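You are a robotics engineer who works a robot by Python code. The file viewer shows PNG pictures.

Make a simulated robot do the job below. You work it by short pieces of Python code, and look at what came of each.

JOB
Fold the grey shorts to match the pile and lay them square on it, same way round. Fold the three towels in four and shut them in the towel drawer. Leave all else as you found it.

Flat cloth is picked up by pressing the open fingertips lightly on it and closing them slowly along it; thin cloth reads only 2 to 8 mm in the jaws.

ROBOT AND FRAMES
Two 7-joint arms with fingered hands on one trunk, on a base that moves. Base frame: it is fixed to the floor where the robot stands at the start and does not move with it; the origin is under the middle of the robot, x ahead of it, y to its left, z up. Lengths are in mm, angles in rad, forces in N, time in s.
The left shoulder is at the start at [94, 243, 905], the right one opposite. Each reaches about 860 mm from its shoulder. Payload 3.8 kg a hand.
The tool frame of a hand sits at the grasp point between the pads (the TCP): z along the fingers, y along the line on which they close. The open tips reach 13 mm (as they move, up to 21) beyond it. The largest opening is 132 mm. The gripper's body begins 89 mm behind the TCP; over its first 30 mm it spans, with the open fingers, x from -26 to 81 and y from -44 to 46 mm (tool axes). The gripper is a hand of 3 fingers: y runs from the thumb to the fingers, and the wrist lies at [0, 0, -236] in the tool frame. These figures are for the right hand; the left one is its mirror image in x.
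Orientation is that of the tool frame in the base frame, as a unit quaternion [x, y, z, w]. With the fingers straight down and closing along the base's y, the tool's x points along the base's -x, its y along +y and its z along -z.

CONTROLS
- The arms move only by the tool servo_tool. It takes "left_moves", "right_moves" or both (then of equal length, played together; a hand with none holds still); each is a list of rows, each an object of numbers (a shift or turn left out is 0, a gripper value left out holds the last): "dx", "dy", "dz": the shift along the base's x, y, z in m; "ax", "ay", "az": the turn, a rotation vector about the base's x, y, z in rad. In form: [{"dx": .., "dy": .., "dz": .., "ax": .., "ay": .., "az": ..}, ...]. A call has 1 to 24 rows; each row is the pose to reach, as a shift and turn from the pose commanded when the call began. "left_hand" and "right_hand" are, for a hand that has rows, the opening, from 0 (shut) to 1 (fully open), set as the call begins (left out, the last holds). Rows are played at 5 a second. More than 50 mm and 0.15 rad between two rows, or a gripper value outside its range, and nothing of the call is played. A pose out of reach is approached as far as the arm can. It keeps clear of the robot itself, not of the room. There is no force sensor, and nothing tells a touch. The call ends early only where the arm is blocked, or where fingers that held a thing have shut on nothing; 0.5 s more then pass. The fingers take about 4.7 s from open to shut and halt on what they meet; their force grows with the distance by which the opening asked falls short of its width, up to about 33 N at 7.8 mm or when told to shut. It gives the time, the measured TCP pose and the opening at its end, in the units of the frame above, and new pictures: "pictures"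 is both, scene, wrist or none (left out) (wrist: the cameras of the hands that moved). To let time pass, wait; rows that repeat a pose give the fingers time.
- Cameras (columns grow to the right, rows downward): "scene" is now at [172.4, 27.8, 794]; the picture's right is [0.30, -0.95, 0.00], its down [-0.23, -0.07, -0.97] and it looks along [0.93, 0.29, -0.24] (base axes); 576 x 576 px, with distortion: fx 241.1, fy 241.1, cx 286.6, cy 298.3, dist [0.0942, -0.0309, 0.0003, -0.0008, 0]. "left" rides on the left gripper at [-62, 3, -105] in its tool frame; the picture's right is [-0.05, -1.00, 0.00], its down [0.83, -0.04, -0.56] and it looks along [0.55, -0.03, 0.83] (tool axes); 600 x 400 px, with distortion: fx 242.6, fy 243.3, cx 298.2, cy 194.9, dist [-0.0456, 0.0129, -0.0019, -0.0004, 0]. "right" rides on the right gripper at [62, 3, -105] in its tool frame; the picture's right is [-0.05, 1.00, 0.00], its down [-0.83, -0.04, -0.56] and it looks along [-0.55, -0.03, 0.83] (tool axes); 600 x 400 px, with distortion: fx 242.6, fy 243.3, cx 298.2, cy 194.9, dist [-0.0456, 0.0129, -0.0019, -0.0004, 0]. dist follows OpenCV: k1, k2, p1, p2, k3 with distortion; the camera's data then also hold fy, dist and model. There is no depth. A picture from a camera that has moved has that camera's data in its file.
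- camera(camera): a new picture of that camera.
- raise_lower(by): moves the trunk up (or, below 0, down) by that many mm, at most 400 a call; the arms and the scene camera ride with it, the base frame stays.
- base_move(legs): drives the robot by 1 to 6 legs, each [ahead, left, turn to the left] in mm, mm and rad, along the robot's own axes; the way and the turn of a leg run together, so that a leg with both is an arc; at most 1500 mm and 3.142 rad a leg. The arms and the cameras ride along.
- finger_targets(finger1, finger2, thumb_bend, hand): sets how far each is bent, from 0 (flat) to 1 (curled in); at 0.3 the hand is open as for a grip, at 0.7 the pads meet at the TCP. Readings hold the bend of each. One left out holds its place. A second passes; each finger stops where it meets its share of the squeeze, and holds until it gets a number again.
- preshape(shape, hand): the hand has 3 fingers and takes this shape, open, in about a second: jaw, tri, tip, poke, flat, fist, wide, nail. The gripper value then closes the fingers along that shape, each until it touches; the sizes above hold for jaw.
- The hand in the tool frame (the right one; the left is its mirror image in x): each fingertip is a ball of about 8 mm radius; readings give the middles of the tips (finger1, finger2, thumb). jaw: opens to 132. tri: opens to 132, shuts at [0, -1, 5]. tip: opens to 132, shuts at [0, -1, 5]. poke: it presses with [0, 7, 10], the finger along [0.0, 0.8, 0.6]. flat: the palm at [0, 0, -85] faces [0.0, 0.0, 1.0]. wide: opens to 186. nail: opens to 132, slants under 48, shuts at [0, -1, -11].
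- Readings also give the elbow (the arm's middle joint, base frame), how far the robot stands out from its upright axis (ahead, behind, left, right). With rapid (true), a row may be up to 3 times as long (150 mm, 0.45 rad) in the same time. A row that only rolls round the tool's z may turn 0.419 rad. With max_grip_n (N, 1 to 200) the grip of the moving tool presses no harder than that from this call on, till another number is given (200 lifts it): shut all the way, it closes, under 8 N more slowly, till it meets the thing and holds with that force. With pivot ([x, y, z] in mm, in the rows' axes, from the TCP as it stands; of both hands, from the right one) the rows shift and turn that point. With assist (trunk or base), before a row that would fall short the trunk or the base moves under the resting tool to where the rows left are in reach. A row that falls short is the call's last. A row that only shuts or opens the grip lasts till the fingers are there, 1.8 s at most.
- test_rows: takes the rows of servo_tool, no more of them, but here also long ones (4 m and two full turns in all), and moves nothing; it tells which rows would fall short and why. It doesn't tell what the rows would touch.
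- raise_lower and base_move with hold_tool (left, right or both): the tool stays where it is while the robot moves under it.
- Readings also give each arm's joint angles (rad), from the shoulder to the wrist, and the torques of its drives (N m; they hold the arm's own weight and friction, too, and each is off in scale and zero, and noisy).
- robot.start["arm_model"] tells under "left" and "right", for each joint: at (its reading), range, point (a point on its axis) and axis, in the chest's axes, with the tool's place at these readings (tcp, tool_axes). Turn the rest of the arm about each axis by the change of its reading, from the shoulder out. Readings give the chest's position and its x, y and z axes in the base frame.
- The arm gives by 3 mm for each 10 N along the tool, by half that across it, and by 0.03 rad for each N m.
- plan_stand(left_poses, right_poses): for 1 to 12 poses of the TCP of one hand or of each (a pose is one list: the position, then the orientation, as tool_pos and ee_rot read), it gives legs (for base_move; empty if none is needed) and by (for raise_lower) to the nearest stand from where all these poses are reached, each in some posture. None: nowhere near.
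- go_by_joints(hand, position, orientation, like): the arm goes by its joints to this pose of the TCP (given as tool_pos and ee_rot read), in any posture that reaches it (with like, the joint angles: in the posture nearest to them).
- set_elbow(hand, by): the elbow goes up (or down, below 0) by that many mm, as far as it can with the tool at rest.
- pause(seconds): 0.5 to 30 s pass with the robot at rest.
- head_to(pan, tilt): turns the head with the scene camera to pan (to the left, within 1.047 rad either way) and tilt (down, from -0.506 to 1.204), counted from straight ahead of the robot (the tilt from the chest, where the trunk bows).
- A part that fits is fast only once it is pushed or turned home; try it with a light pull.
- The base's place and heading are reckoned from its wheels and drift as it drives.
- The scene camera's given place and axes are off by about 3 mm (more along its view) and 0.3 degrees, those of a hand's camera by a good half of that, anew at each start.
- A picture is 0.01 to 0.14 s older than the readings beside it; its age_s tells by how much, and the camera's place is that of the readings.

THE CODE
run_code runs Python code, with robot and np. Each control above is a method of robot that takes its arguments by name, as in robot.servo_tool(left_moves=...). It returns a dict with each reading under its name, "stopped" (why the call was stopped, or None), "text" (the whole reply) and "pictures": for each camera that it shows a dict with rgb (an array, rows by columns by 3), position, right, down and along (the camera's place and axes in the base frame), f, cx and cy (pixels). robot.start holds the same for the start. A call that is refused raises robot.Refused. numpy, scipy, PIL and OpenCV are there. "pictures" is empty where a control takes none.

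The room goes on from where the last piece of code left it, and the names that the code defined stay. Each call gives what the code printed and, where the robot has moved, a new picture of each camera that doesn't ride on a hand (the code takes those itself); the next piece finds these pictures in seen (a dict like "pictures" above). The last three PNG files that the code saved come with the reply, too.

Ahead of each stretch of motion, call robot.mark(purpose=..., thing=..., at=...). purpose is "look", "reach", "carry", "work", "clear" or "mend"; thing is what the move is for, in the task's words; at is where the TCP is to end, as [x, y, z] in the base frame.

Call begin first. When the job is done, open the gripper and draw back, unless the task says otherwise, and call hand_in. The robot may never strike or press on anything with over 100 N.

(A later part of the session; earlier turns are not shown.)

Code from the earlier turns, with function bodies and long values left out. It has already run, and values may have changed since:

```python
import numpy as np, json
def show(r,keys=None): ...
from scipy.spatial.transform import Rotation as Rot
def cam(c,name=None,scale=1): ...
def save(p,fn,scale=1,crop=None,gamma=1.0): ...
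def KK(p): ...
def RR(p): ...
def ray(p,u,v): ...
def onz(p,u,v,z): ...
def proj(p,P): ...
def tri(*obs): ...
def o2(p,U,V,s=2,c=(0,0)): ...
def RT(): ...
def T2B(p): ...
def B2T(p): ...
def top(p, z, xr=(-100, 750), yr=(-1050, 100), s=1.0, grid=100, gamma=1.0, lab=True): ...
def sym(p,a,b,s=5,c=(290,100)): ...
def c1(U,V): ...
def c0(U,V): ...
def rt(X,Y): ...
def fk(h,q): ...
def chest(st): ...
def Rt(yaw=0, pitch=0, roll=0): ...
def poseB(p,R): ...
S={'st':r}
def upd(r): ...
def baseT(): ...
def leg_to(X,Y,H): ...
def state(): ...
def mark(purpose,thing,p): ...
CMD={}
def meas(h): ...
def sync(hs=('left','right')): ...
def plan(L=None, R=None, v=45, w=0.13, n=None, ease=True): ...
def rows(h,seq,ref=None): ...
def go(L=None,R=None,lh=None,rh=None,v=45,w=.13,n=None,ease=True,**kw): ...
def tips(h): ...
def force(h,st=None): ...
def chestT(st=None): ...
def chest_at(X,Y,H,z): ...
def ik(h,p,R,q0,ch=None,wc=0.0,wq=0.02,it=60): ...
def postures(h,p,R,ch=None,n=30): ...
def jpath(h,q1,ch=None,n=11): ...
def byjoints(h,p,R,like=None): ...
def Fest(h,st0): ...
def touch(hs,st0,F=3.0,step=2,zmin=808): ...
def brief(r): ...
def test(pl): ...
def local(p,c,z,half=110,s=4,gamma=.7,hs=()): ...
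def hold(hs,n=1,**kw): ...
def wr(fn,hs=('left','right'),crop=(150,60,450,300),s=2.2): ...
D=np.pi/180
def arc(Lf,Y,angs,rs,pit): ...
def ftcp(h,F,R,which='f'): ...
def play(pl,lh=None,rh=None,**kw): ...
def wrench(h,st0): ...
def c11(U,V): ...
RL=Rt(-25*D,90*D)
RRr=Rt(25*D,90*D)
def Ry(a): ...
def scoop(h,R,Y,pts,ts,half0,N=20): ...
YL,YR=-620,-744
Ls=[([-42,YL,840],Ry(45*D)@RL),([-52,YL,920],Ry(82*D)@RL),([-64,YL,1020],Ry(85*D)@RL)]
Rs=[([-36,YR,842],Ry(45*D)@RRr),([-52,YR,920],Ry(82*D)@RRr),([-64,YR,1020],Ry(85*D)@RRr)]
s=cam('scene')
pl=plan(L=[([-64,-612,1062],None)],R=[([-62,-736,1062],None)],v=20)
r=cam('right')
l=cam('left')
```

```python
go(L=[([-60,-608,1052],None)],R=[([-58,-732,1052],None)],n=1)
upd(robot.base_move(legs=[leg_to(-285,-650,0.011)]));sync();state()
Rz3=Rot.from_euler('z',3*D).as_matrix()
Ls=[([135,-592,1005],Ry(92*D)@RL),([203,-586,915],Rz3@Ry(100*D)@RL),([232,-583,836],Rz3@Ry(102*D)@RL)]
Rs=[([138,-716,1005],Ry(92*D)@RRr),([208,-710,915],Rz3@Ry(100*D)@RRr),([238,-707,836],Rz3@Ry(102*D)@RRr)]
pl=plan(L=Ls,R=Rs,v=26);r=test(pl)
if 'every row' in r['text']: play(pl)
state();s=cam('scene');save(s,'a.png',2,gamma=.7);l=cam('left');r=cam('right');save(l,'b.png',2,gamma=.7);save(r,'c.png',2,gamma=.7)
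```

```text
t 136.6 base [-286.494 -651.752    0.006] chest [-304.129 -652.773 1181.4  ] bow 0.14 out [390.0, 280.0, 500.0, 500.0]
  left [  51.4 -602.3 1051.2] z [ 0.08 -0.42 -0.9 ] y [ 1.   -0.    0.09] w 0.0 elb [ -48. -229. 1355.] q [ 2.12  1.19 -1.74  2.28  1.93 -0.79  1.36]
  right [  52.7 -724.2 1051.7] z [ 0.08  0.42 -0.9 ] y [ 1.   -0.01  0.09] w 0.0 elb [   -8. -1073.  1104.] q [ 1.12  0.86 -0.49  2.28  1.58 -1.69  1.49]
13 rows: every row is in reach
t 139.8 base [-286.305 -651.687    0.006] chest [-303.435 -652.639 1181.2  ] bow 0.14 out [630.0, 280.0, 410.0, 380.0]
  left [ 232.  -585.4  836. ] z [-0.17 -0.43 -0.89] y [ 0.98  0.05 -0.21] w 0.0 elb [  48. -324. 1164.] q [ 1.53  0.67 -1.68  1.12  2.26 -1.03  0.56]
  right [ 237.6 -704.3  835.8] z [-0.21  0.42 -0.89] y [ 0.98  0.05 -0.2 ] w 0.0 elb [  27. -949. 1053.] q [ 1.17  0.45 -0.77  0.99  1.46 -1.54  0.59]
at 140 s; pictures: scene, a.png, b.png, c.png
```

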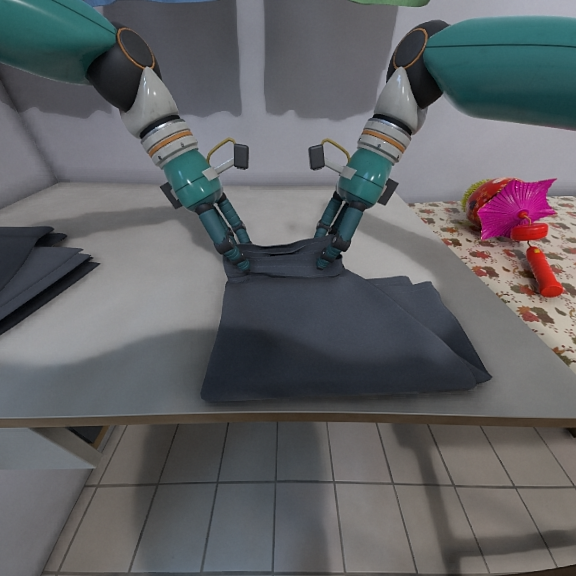

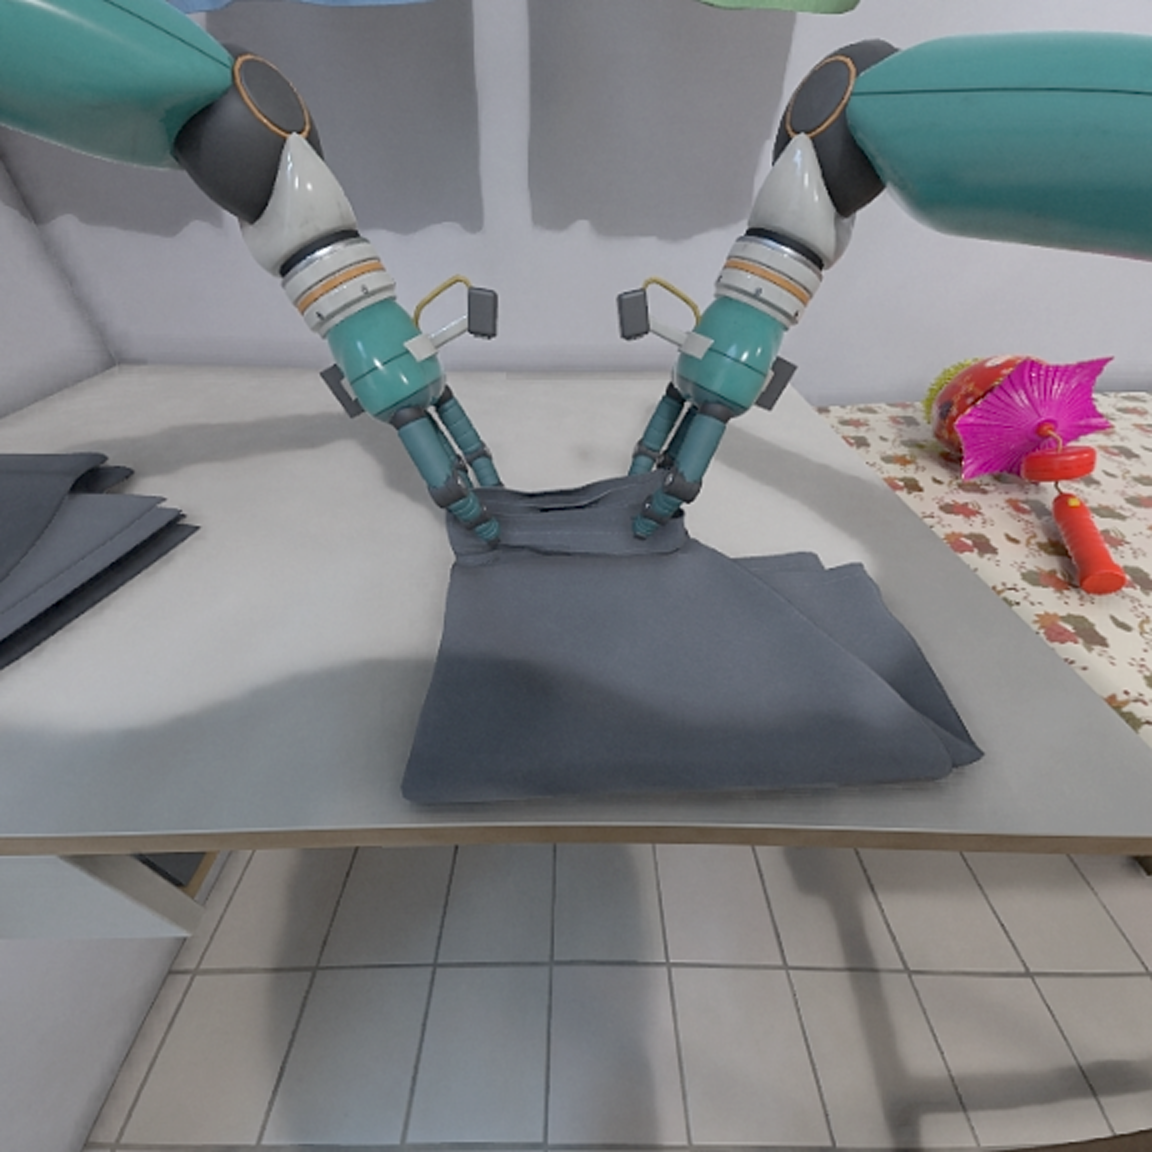

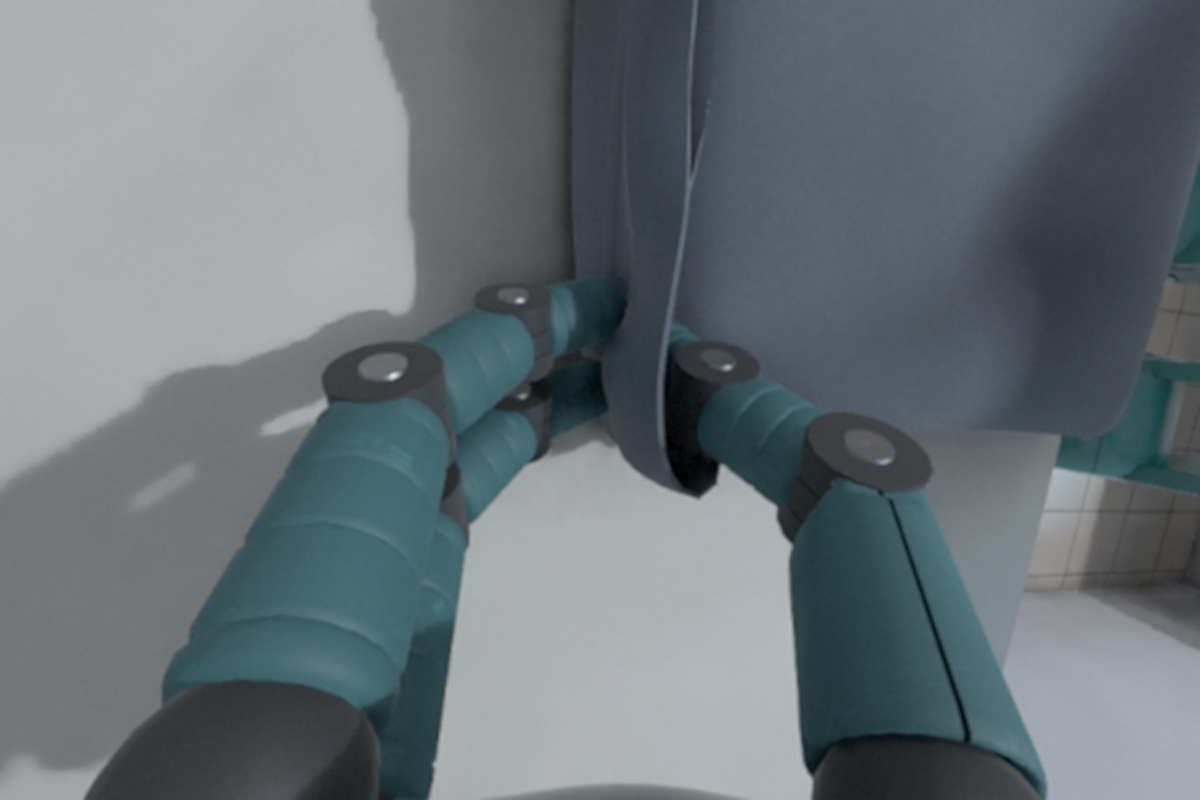

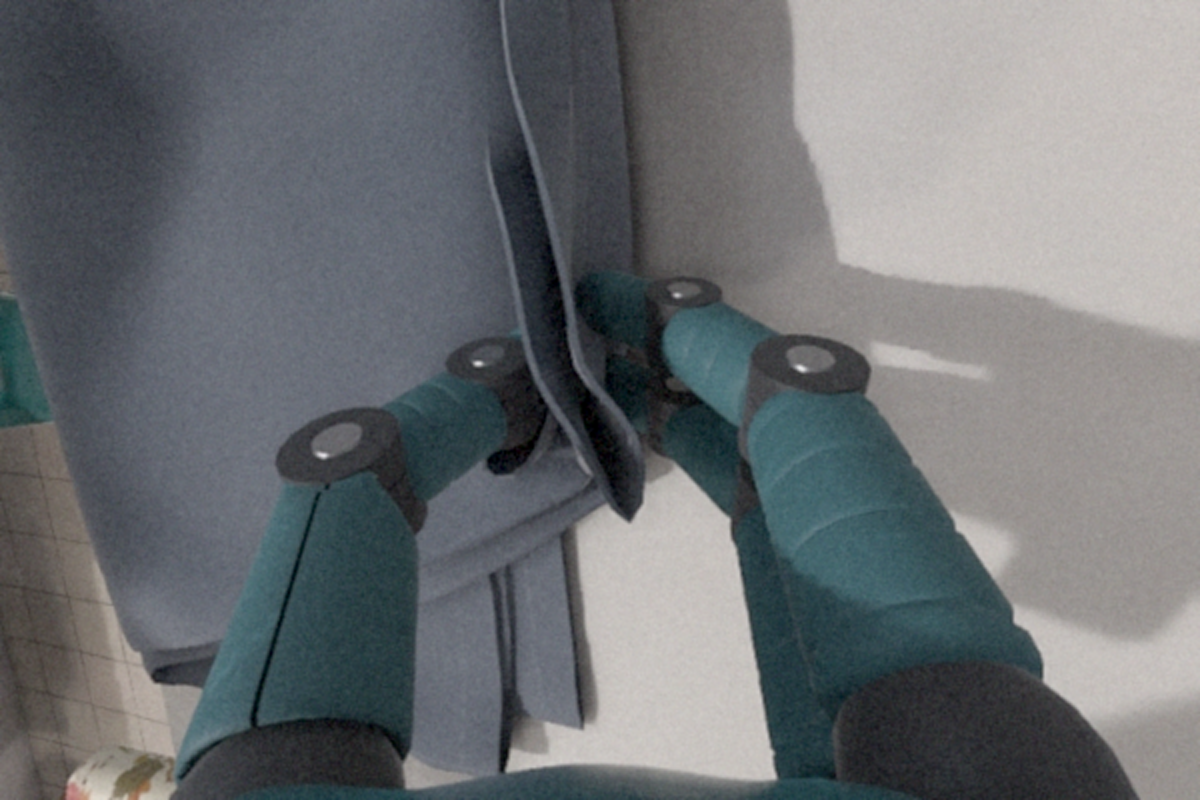

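```python
save(top(s,815,xr=(-30,370),yr=(-950,-450),s=2,grid=50,gamma=.6),'a.png')
print('foldL',B2T(tri(o2(s,402,792),o2(l,1110,428))[0]),'foldR',B2T(tri(o2(s,985,755),o2(r,155,680))[0]),'foldR top',B2T(tri(o2(s,953,765),o2(r,143,655))[0]))
print('bulge L',B2T(onz(*o2(l,573,200),808)),'R',B2T(onz(*o2(r,630,200),808)),'hem',B2T(onz(*o2(r,584,726),803)),B2T(onz(*o2(r,503,770),806)))
```

```text
foldL [  17.836 -572.037  823.852] foldR [  39.74  -850.914  824.124] foldR top [  35.974 -837.16   822.897]
bulge L [ 238.431 -629.562  808.   ] R [ 240.898 -660.262  808.   ] hem [ 226.075 -845.245  803.   ] [ 193.761 -870.653  806.   ]
at 140 s; pictures: a.png
```

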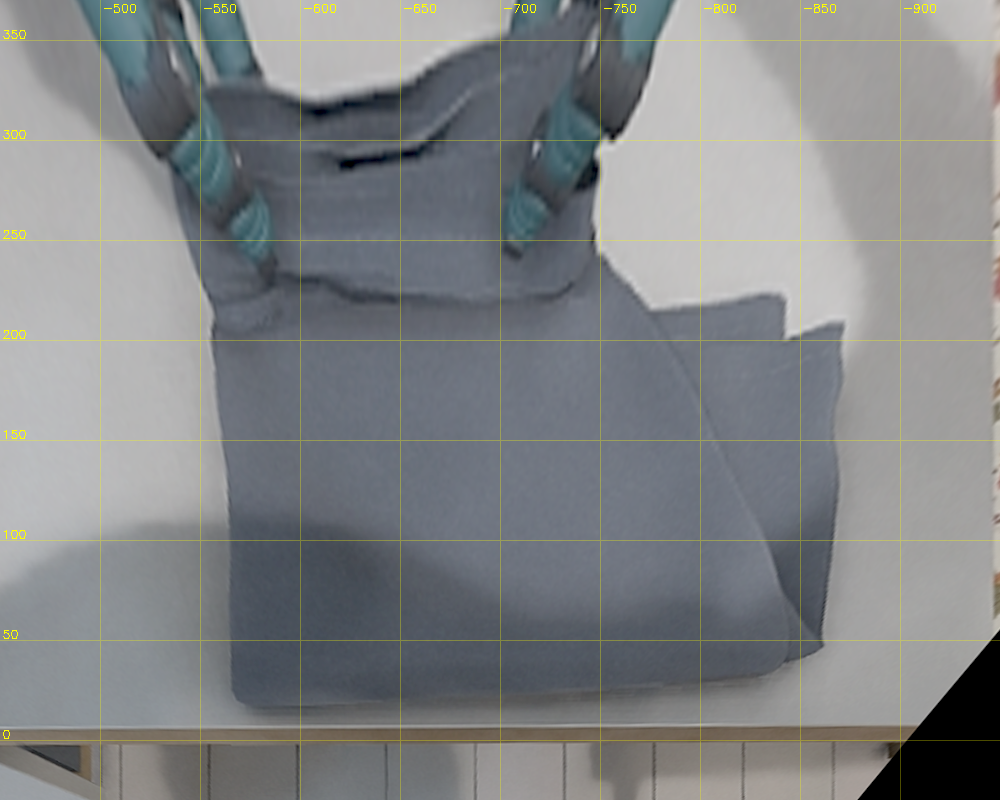

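```python
go(L=[([248,-582,832],None)],R=[([254,-706,832],None)],n=2)
mark('clear','grey shorts',[315,-704,870])
hold(['left','right'],lh=.3,rh=.3)
pl=plan(L=[([285,-581,834],Rz3@Ry(92*D)@RL),([318,-580,836],Rz3@Ry(80*D)@RL),([318,-580,880],Rz3@Ry(72*D)@RL)],R=[([291,-705,834],Rz3@Ry(92*D)@RRr),([324,-704,836],Rz3@Ry(80*D)@RRr),([324,-704,880],Rz3@Ry(72*D)@RRr)],v=18);r=test(pl)
if 'every row' in r['text']: play(pl)
state();s=cam('scene');save(s,'a.png',3,gamma=.7,crop=(170,180,520,430));save(top(s,812,xr=(-30,370),yr=(-950,-450),s=2,grid=50,gamma=.6),'b.png');wr('c.png',crop=(0,0,600,400),s=1.1)
```

```text
8 rows: every row is in reach
t 144.3 base [-286.305 -651.687    0.006] chest [-303.624 -652.704 1181.6  ] bow 0.13 out [670.0, 280.0, 420.0, 410.0]
  left [ 318.8 -580.2  879.4] z [ 0.3  -0.41 -0.86] y [0.95 0.05 0.31] w 41.4 elb [  44. -310. 1214.] q [ 1.67  0.76 -1.82  1.32  1.94 -0.56  0.71]
  right [ 324.1 -703.7  879.5] z [ 0.26  0.44 -0.86] y [0.95 0.05 0.31] w 40.3 elb [  21. -980. 1057.] q [ 1.14  0.55 -0.75  1.22  1.21 -1.2   0.56]
at 144 s; pictures: scene, a.png, b.png, c.png
```

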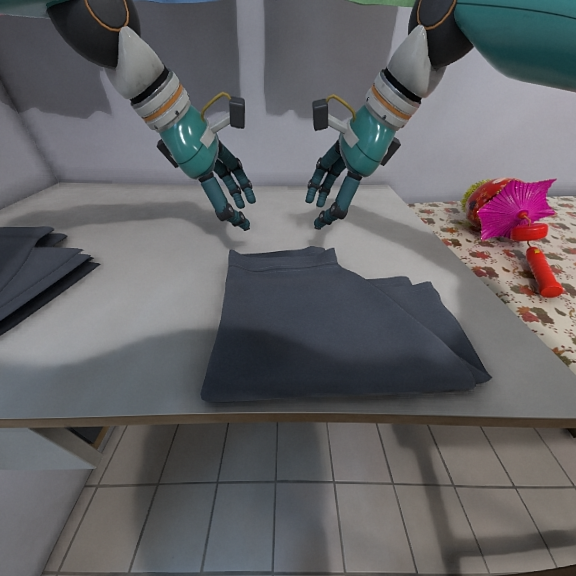

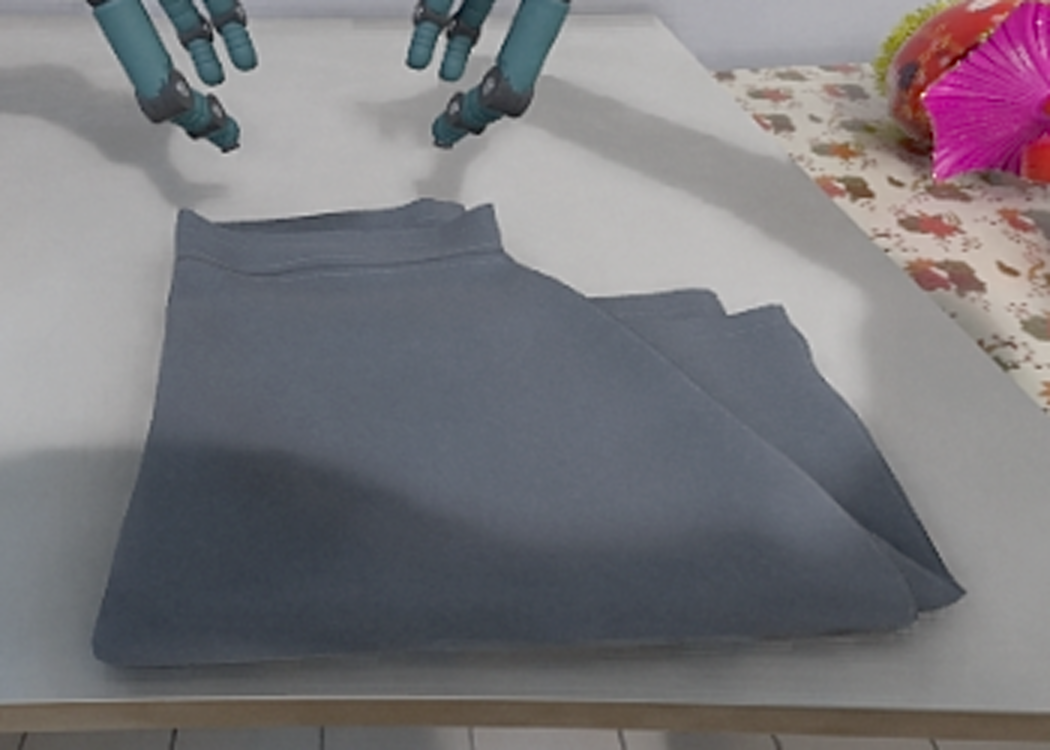

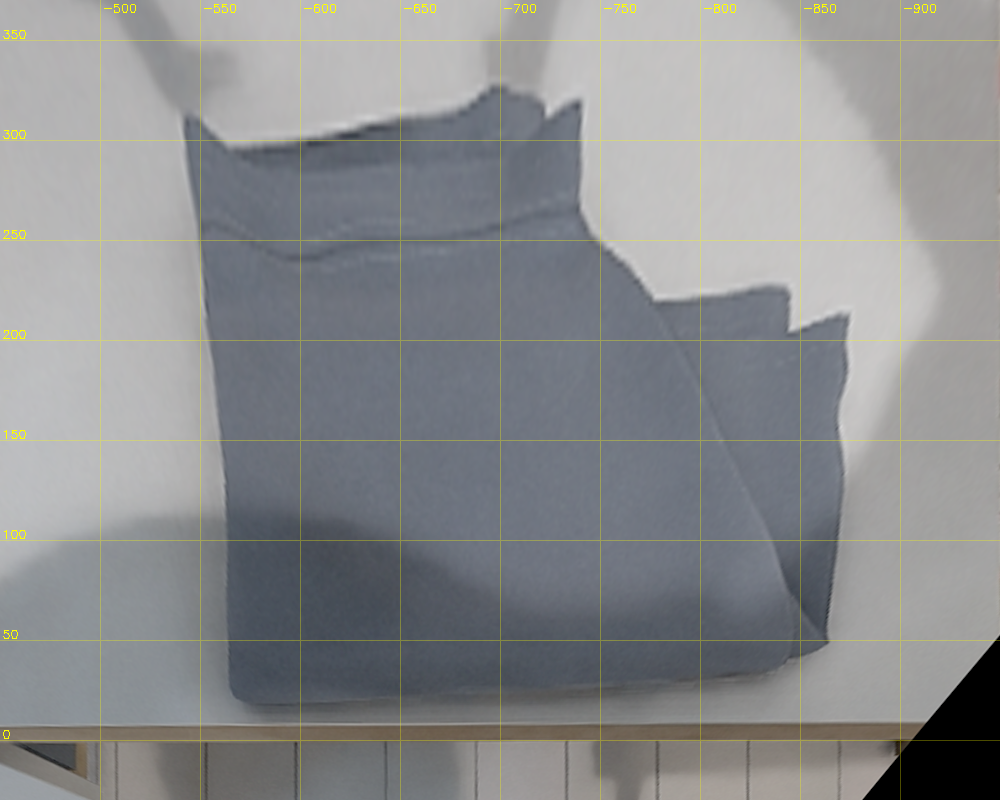

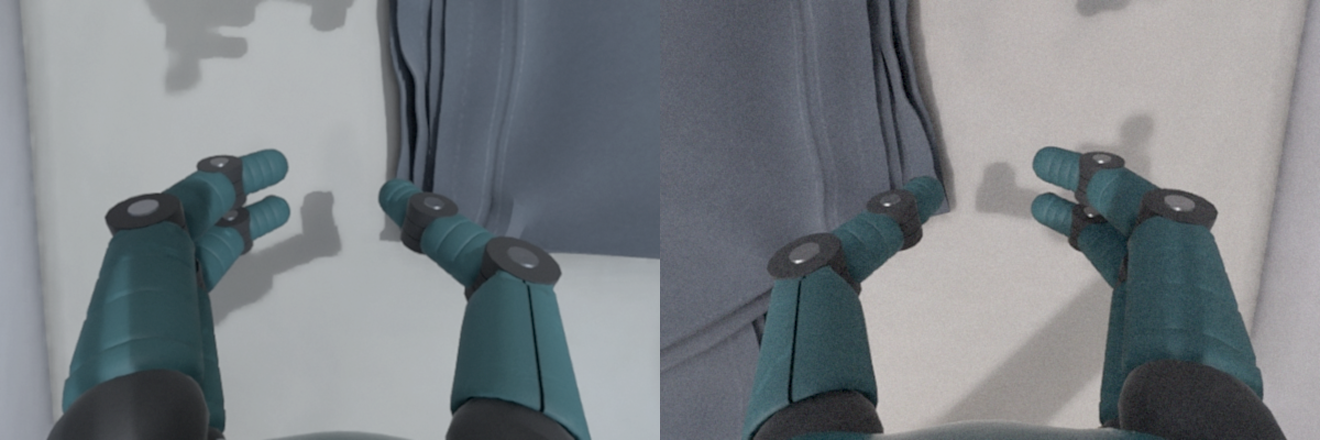

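```python
sync()
Ra,Rb=CMD['left'][1],CMD['right'][1]
mark('reach','grey shorts',[95,-790,835])
pl=plan(L=[([160,-610,885],None),(ftcp('left',[72,-625,850],Ra,'t'),None),(ftcp('left',[68,-625,828],Ra,'t'),None)],R=[([170,-770,885],None),(ftcp('right',[82,-790,850],Rb,'t'),None),(ftcp('right',[78,-790,828],Rb,'t'),None)]);test(pl);play(pl)
st0=S['st']
go(L=[(CMD['left'][0]-[0,0,6],None)],R=[(CMD['right'][0]-[0,0,6],None)],n=1)
touch(['left','right'],st0,F=4,zmin=812);print(tips('left'),tips('right'))
mark('work','grey shorts',[45,-660,828])
pl=plan(L=[(CMD['left'][0]+[-41,125,0],None)],R=[(CMD['right'][0]+[-51,125,0],None)],v=18);test(pl);play(pl)
s=cam('scene');save(s,'a.png',2,gamma=.7);save(top(s,812,xr=(-70,330),yr=(-850,-350),s=2,grid=50,gamma=.6),'b.png')
```

```text
7 rows: every row is in reach
left cmd 832.7 [  94.8 -621.6  833.1] [ 0.5  0.8 -0.3] [0.58, 0.58, 0.57] 40.9
right cmd 832.8 [ 104.  -790.7  833.7] [ 0.9  1.3 -0.4] [0.58, 0.58, 0.58] 40.1
left cmd 830.7 [  94.8 -621.6  831.5] [ 1.  -2.3 -3.2] [0.58, 0.58, 0.59] 38.4
right cmd 830.8 [ 104.2 -790.9  832.2] [-0.4  1.1  2.2] [0.58, 0.58, 0.58] 40.3
left cmd 828.7 [  94.5 -621.2  830. ] [0.  1.1 2.9] [0.58, 0.58, 0.57] 40.7
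right cmd 828.8 [ 103.5 -790.7  831.4] [-1.3  0.7  4.9] [0.58, 0.58, 0.59] 39.1
left cmd 826.7 [  94.5 -621.8  828.4] [-1.3  1.6  4.7] [0.58, 0.58, 0.58] 40.1
right cmd 828.8 [ 104.  -790.5  831.3] [-1.3 -1.   6.1] [0.58, 0.58, 0.58] 40.5
[[ 120.983 -633.119  838.61 ]
 [ 124.018 -611.434  828.235]
 [  67.872 -624.433  816.244]] [[ 129.955 -775.778  840.794]
 [ 133.962 -797.046  831.132]
 [  77.39  -790.067  818.847]]
9 rows: every row is in reach
at 151 s; pictures: scene, a.png, b.png
```

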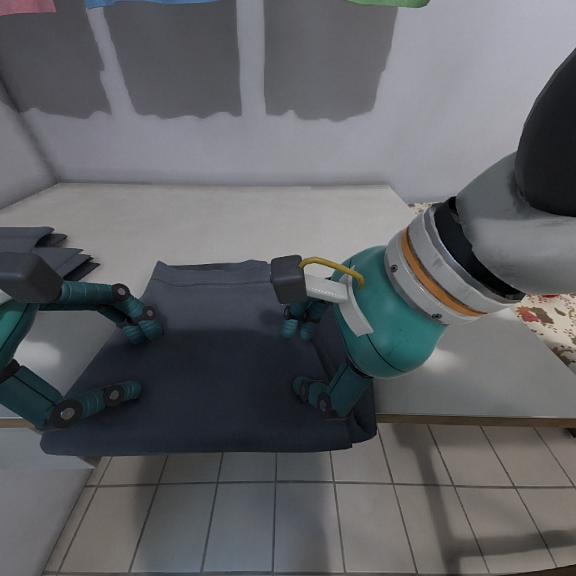

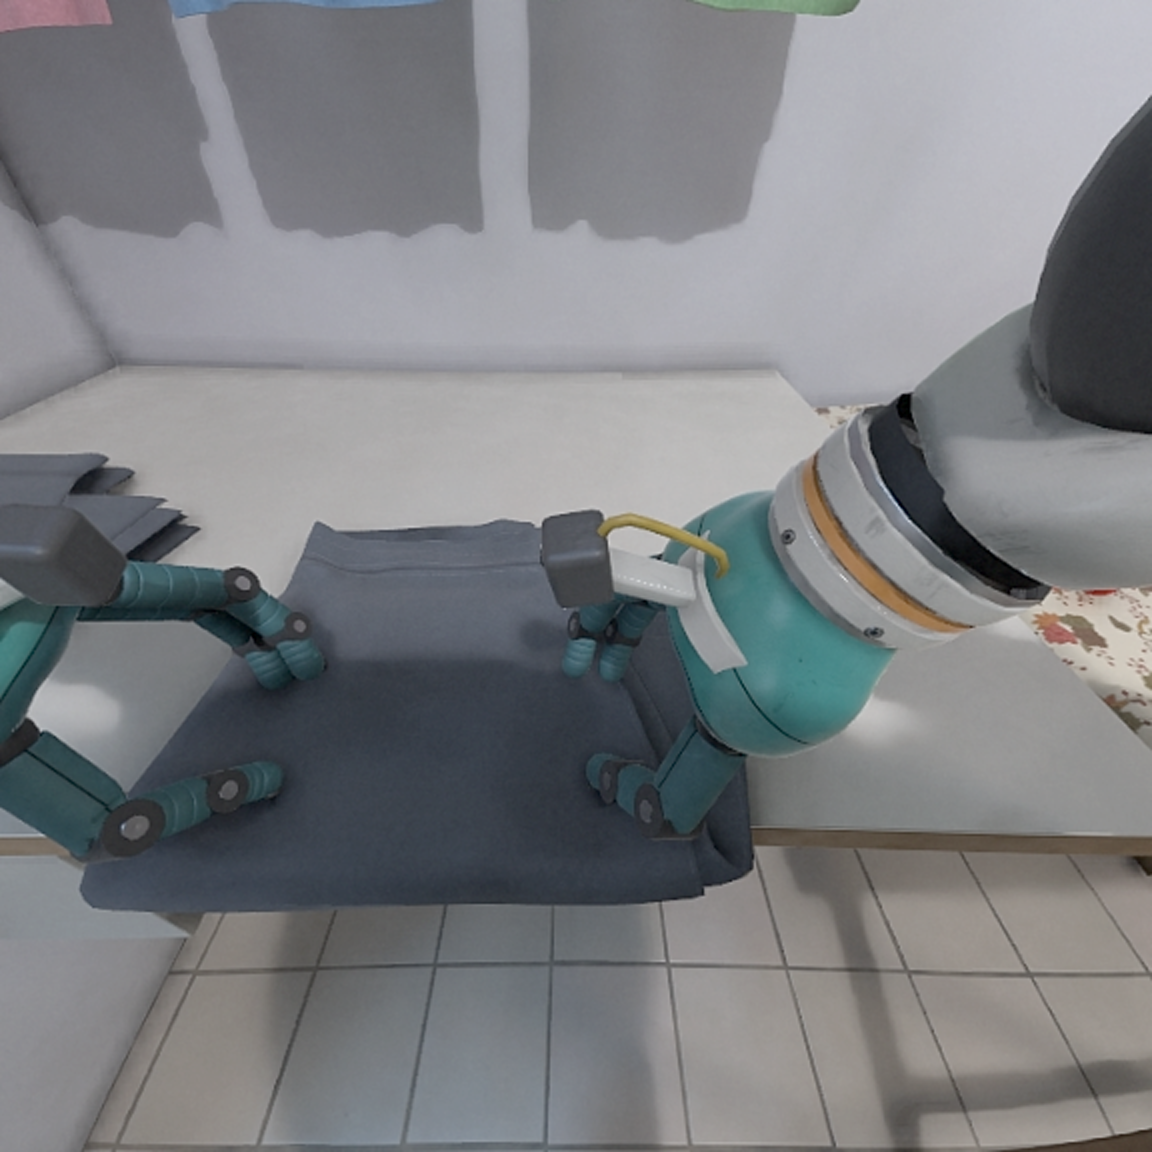

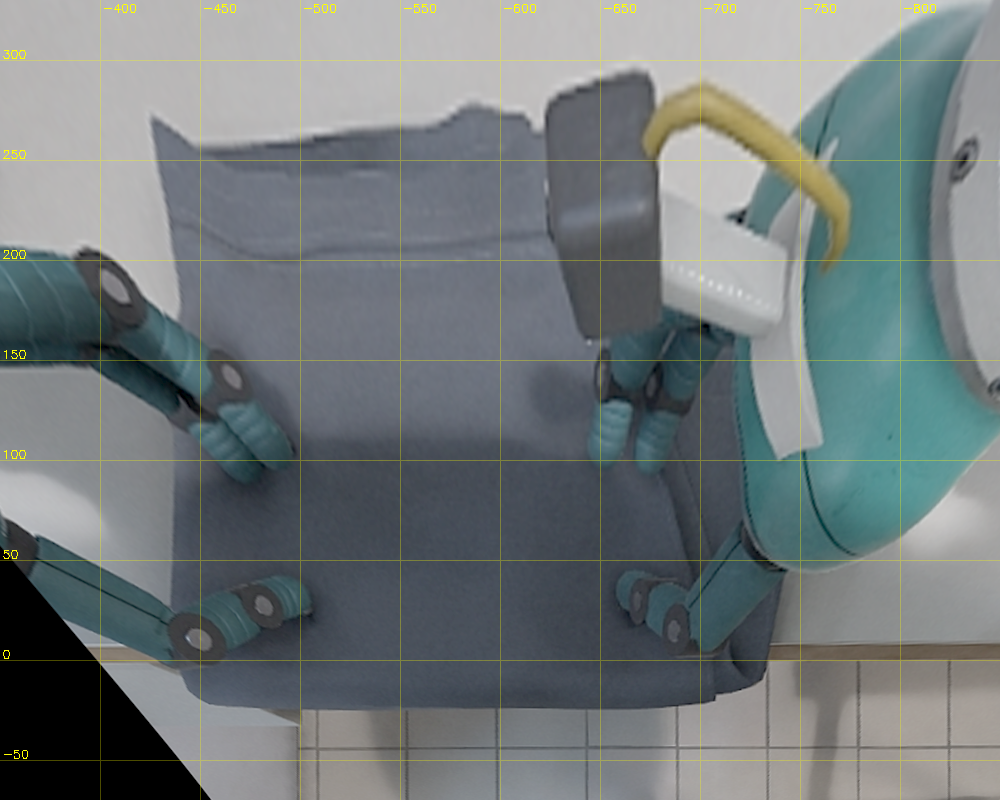

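```python
go(L=[(CMD['left'][0]+[-8,0,0],None)],R=[(CMD['right'][0]+[-8,0,0],None)],n=1)
mark('reach','folded grey shorts',[-8,-675,808])
go(L=[(CMD['left'][0]+[0,0,55],None)],R=[(CMD['right'][0]+[0,0,55],None)],v=30)
upd(robot.base_move(legs=[leg_to(-455,-680,0.06)]));sync();state()
GL=Rt(8*D,84*D);GR=Rt(35*D,84*D)
pl=plan(L=[([-95,-510,850],Rt(-5*D,55*D)),([-62,-516,815],GL)],R=[([-90,-695,850],Rt(35*D,55*D)),([-55,-708,815],GR)]);r=test(pl)
if 'every row' in r['text']: play(pl,lh=.42,rh=.42)
state();s=cam('scene');save(s,'a.png',2,gamma=.7);l=cam('left');r=cam('right');save(l,'b.png',2,gamma=.7);save(r,'c.png',2,gamma=.7)
```

```text
t 155.0 base [-457.435 -684.636    0.056] chest [-473.757 -681.499 1181.   ] bow 0.14 out [390.0, 280.0, 560.0, 460.0]
  left [-132.7 -508.5  882.9] z [ 0.32 -0.39 -0.86] y [0.95 0.1  0.31] w 39.9 elb [-261. -185. 1271.] q [ 1.77  1.34 -2.13  2.47  0.64 -0.55  1.92]
  right [-124.6 -677.4  884. ] z [ 0.23  0.45 -0.86] y [0.95 0.1  0.31] w 40.7 elb [ -216. -1058.   977.] q [ 0.76  0.65 -0.83  2.34  0.8  -1.52  1.32]
12 rows: left hand would fall short: row 3, 4, 5, 6, 7 (row 3: joint 3, 4 at its end (1 is at the shoulder); short by 7.0 mm and 0.122 rad; another posture of 
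t 155.0 base [-457.435 -684.636    0.056] chest [-473.757 -681.499 1181.   ] bow 0.14 out [390.0, 280.0, 560.0, 460.0]
  left [-132.7 -508.5  882.9] z [ 0.32 -0.39 -0.86] y [0.95 0.1  0.31] w 39.9 elb [-261. -185. 1271.] q [ 1.77  1.34 -2.13  2.47  0.64 -0.55  1.92]
  right [-124.6 -677.4  884. ] z [ 0.23  0.45 -0.86] y [0.95 0.1  0.31] w 40.7 elb [ -216. -1058.   977.] q [ 0.76  0.65 -0.83  2.34  0.8  -1.52  1.32]
at 155 s; pictures: scene, a.png, b.png, c.png
```

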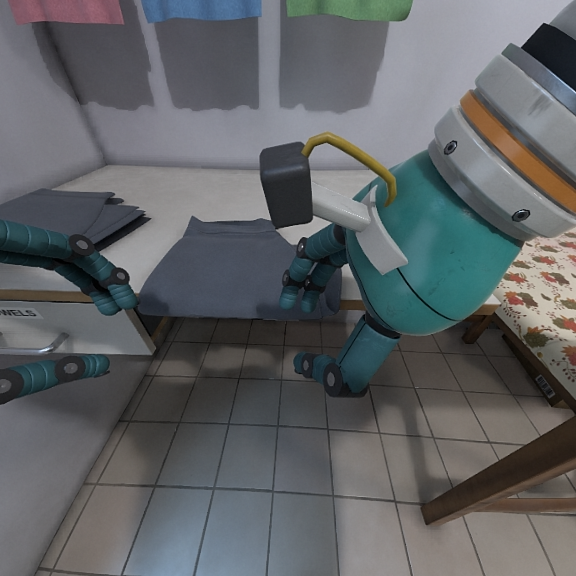

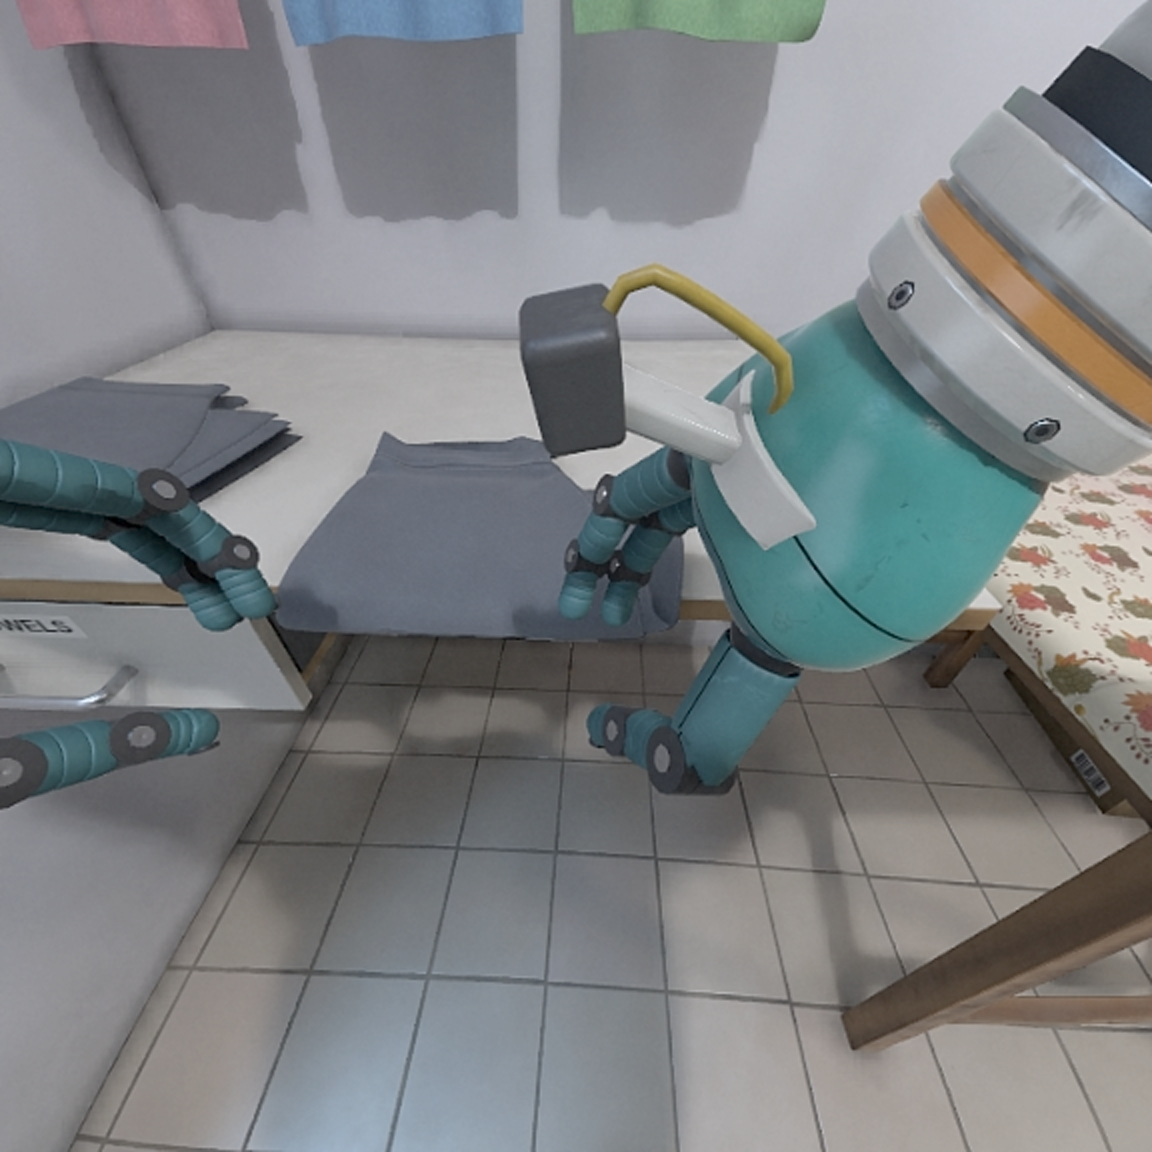

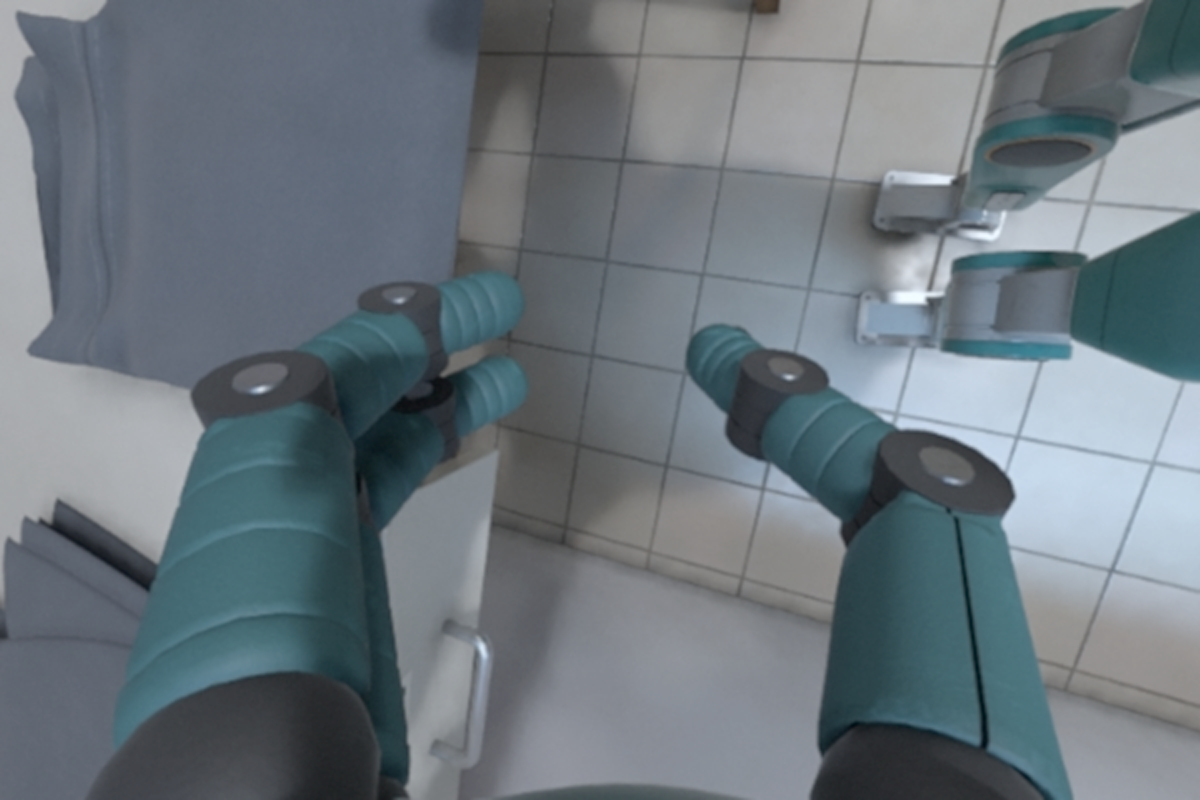

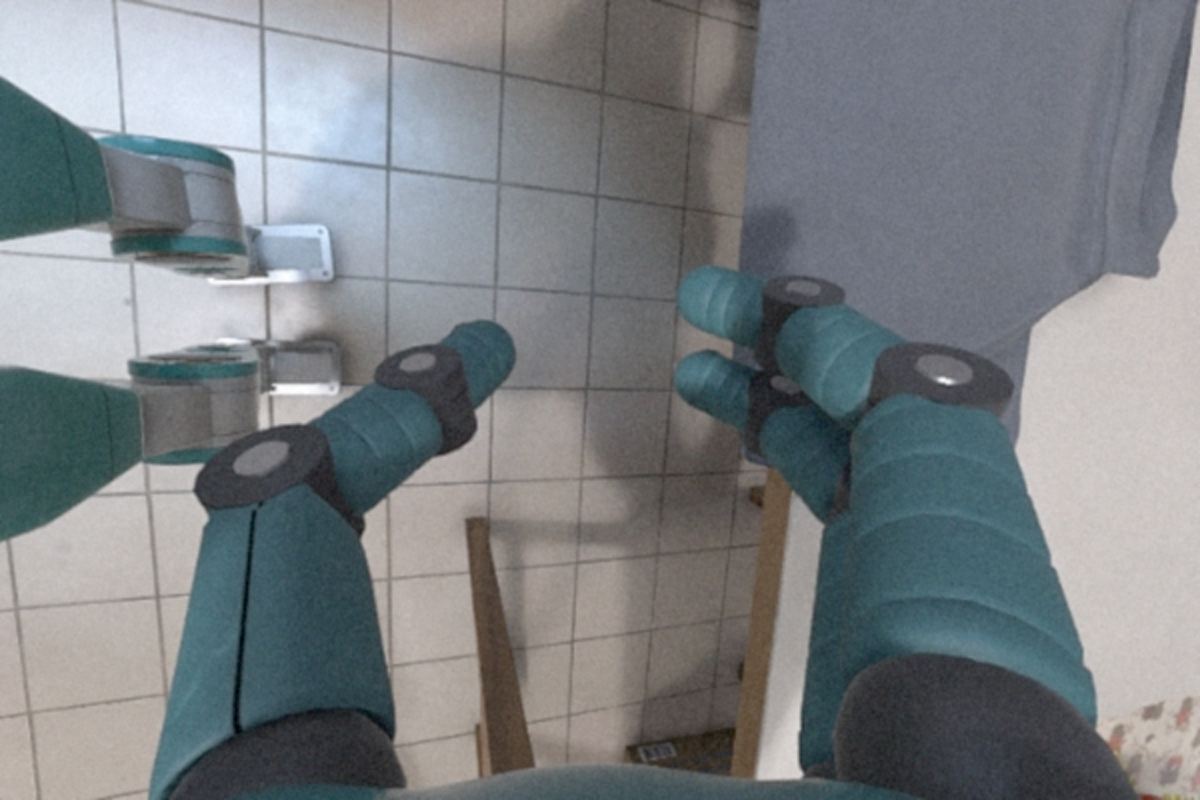

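```python
for mid in ([([-90,-510,815],Rt(-15*D,35*D))],[([-75,-510,830],Ry(60*D)@RL),([-70,-512,800],Rt(-15*D,60*D))],[([-70,-500,850],Ry(70*D)@RL),([-65,-505,815],Ry(30*D)@RL)]):
    test(plan(L=mid+[([-62,-516,815],GL)]))
postures('left',[-8,-510,808],GL)
postures('left',[280,-85,1090],GL,chest_at(-330,-565,.48,1182))
postures('left',[125,-85,850],GL,chest_at(-330,-565,.48,1182));
```

```text
13 rows: every row is in reach
12 rows: every row is in reach
14 rows: every row is in reach
left [ 0.25  0.51 -0.95  1.84 -1.13 -1.12  1.62] margin 0.67 elb [-413. -304.  887.]
left [-0.08  0.1  -0.48  1.82  1.78  0.57 -1.76] margin 0.50 elb [-513. -422.  858.]
left [ 0.64  0.67 -1.44  1.85  2.25  1.51 -1.27] margin 0.50 elb [-304. -273.  946.]
left [ 1.36  0.88 -1.22  1.35 -0.1  -0.4   1.62] margin 1.17 elb [-246.  -71. 1152.]
left [ 1.04  0.63 -0.54  1.33  0.37 -0.46  0.57] margin 1.03 elb [-244. -109. 1048.]
left [ 0.94  0.27 -0.02  1.32  0.49 -0.64 -0.13] margin 0.68 elb [-215. -189.  990.]
left [ 1.76  0.88 -1.93  1.35 -0.45 -0.51  2.5 ] margin 0.50 elb [-219.  -92. 1249.]
left [ 1.86  0.84 -2.11  1.34  2.65  0.56 -0.46] margin 0.21 elb [-208. -105. 1270.]
left [ 1.9  -0.28  2.19  1.34 -0.01 -1.02 -1.81] margin 0.12 elb [ -93. -371. 1190.]
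left [ 1.03  0.61 -0.51  1.33 -2.75  0.47 -2.62] margin 0.11 elb [-243. -113. 1043.]
left [ 0.42  0.61 -0.47  1.47 -0.78 -0.1   1.46] margin 1.01 elb [-401. -147.  925.]
left [ 0.4   0.56 -0.4   1.47 -0.27 -0.07  0.89] margin 0.96 elb [-401. -159.  916.]
left [ 0.37  0.49 -0.32  1.47  0.59 -0.09 -0.05] margin 0.90 elb [-400. -175.  906.]
left [ 0.78  0.92 -1.2   1.49  2.    0.56 -0.78] margin 0.87 elb [-361.  -67. 1025.]
left [ 0.42  0.61 -0.47  1.47  2.36  0.1  -1.69] margin 0.50 elb [-401. -147.  925.]
left [ 0.35  0.1   0.17  1.47  1.17 -0.47 -1.1 ] margin 0.50 elb [-361. -277.  871.]
left [ 1.06  0.96 -1.64  1.49 -1.05 -0.79  2.55] margin 0.45 elb [-318.  -55. 1078.]
left [ 0.38  0.52 -0.34  1.47 -2.81  0.07 -2.91] margin 0.05 elb [-400. -170.  909.]
left [ 1.4  -0.35  2.22  1.48  0.42 -1.42 -2.13] margin 0.05 elb [-129. -362. 1046.]
at 155 s; pictures: scene
```

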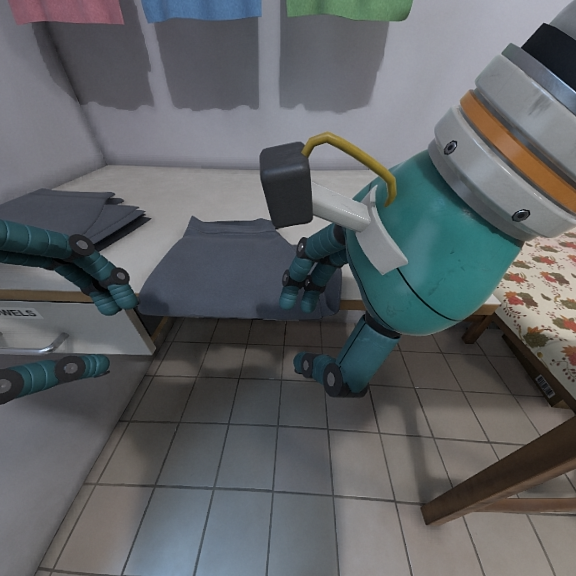

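```python
pl=plan(L=[([-90,-510,815],Rt(-15*D,35*D)),([-62,-516,810],GL)],R=[([-95,-695,835],Rt(35*D,45*D)),([-58,-708,810],GR)]);r=test(pl)
if 'every row' in r['text']: play(pl,lh=.45,rh=.45)
state();s=cam('scene');save(s,'a.png',2,gamma=.7);l=cam('left');r=cam('right');save(l,'b.png',2,gamma=.7);save(r,'c.png',2,gamma=.7)
```

```text
14 rows: every row is in reach
t 158.2 base [-457.813 -684.767    0.056] chest [-473.128 -681.176 1180.8  ] bow 0.14 out [430.0, 280.0, 440.0, 490.0]
  left [ -62.3 -515.8  810.1] z [ 0.98  0.14 -0.11] y [0.1  0.02 0.99] w 59.2 elb [-226. -304.  992.] q [ 0.97  0.61 -1.95  1.95 -0.68 -1.94  2.13]
  right [ -58.  -707.6  810.1] z [ 0.81  0.57 -0.11] y [0.09 0.06 0.99] w 59.4 elb [ -406. -1090.   902.] q [ 0.14  0.62 -0.9   1.94 -1.24 -0.43  1.66]
at 158 s; pictures: scene, a.png, b.png, c.png
```

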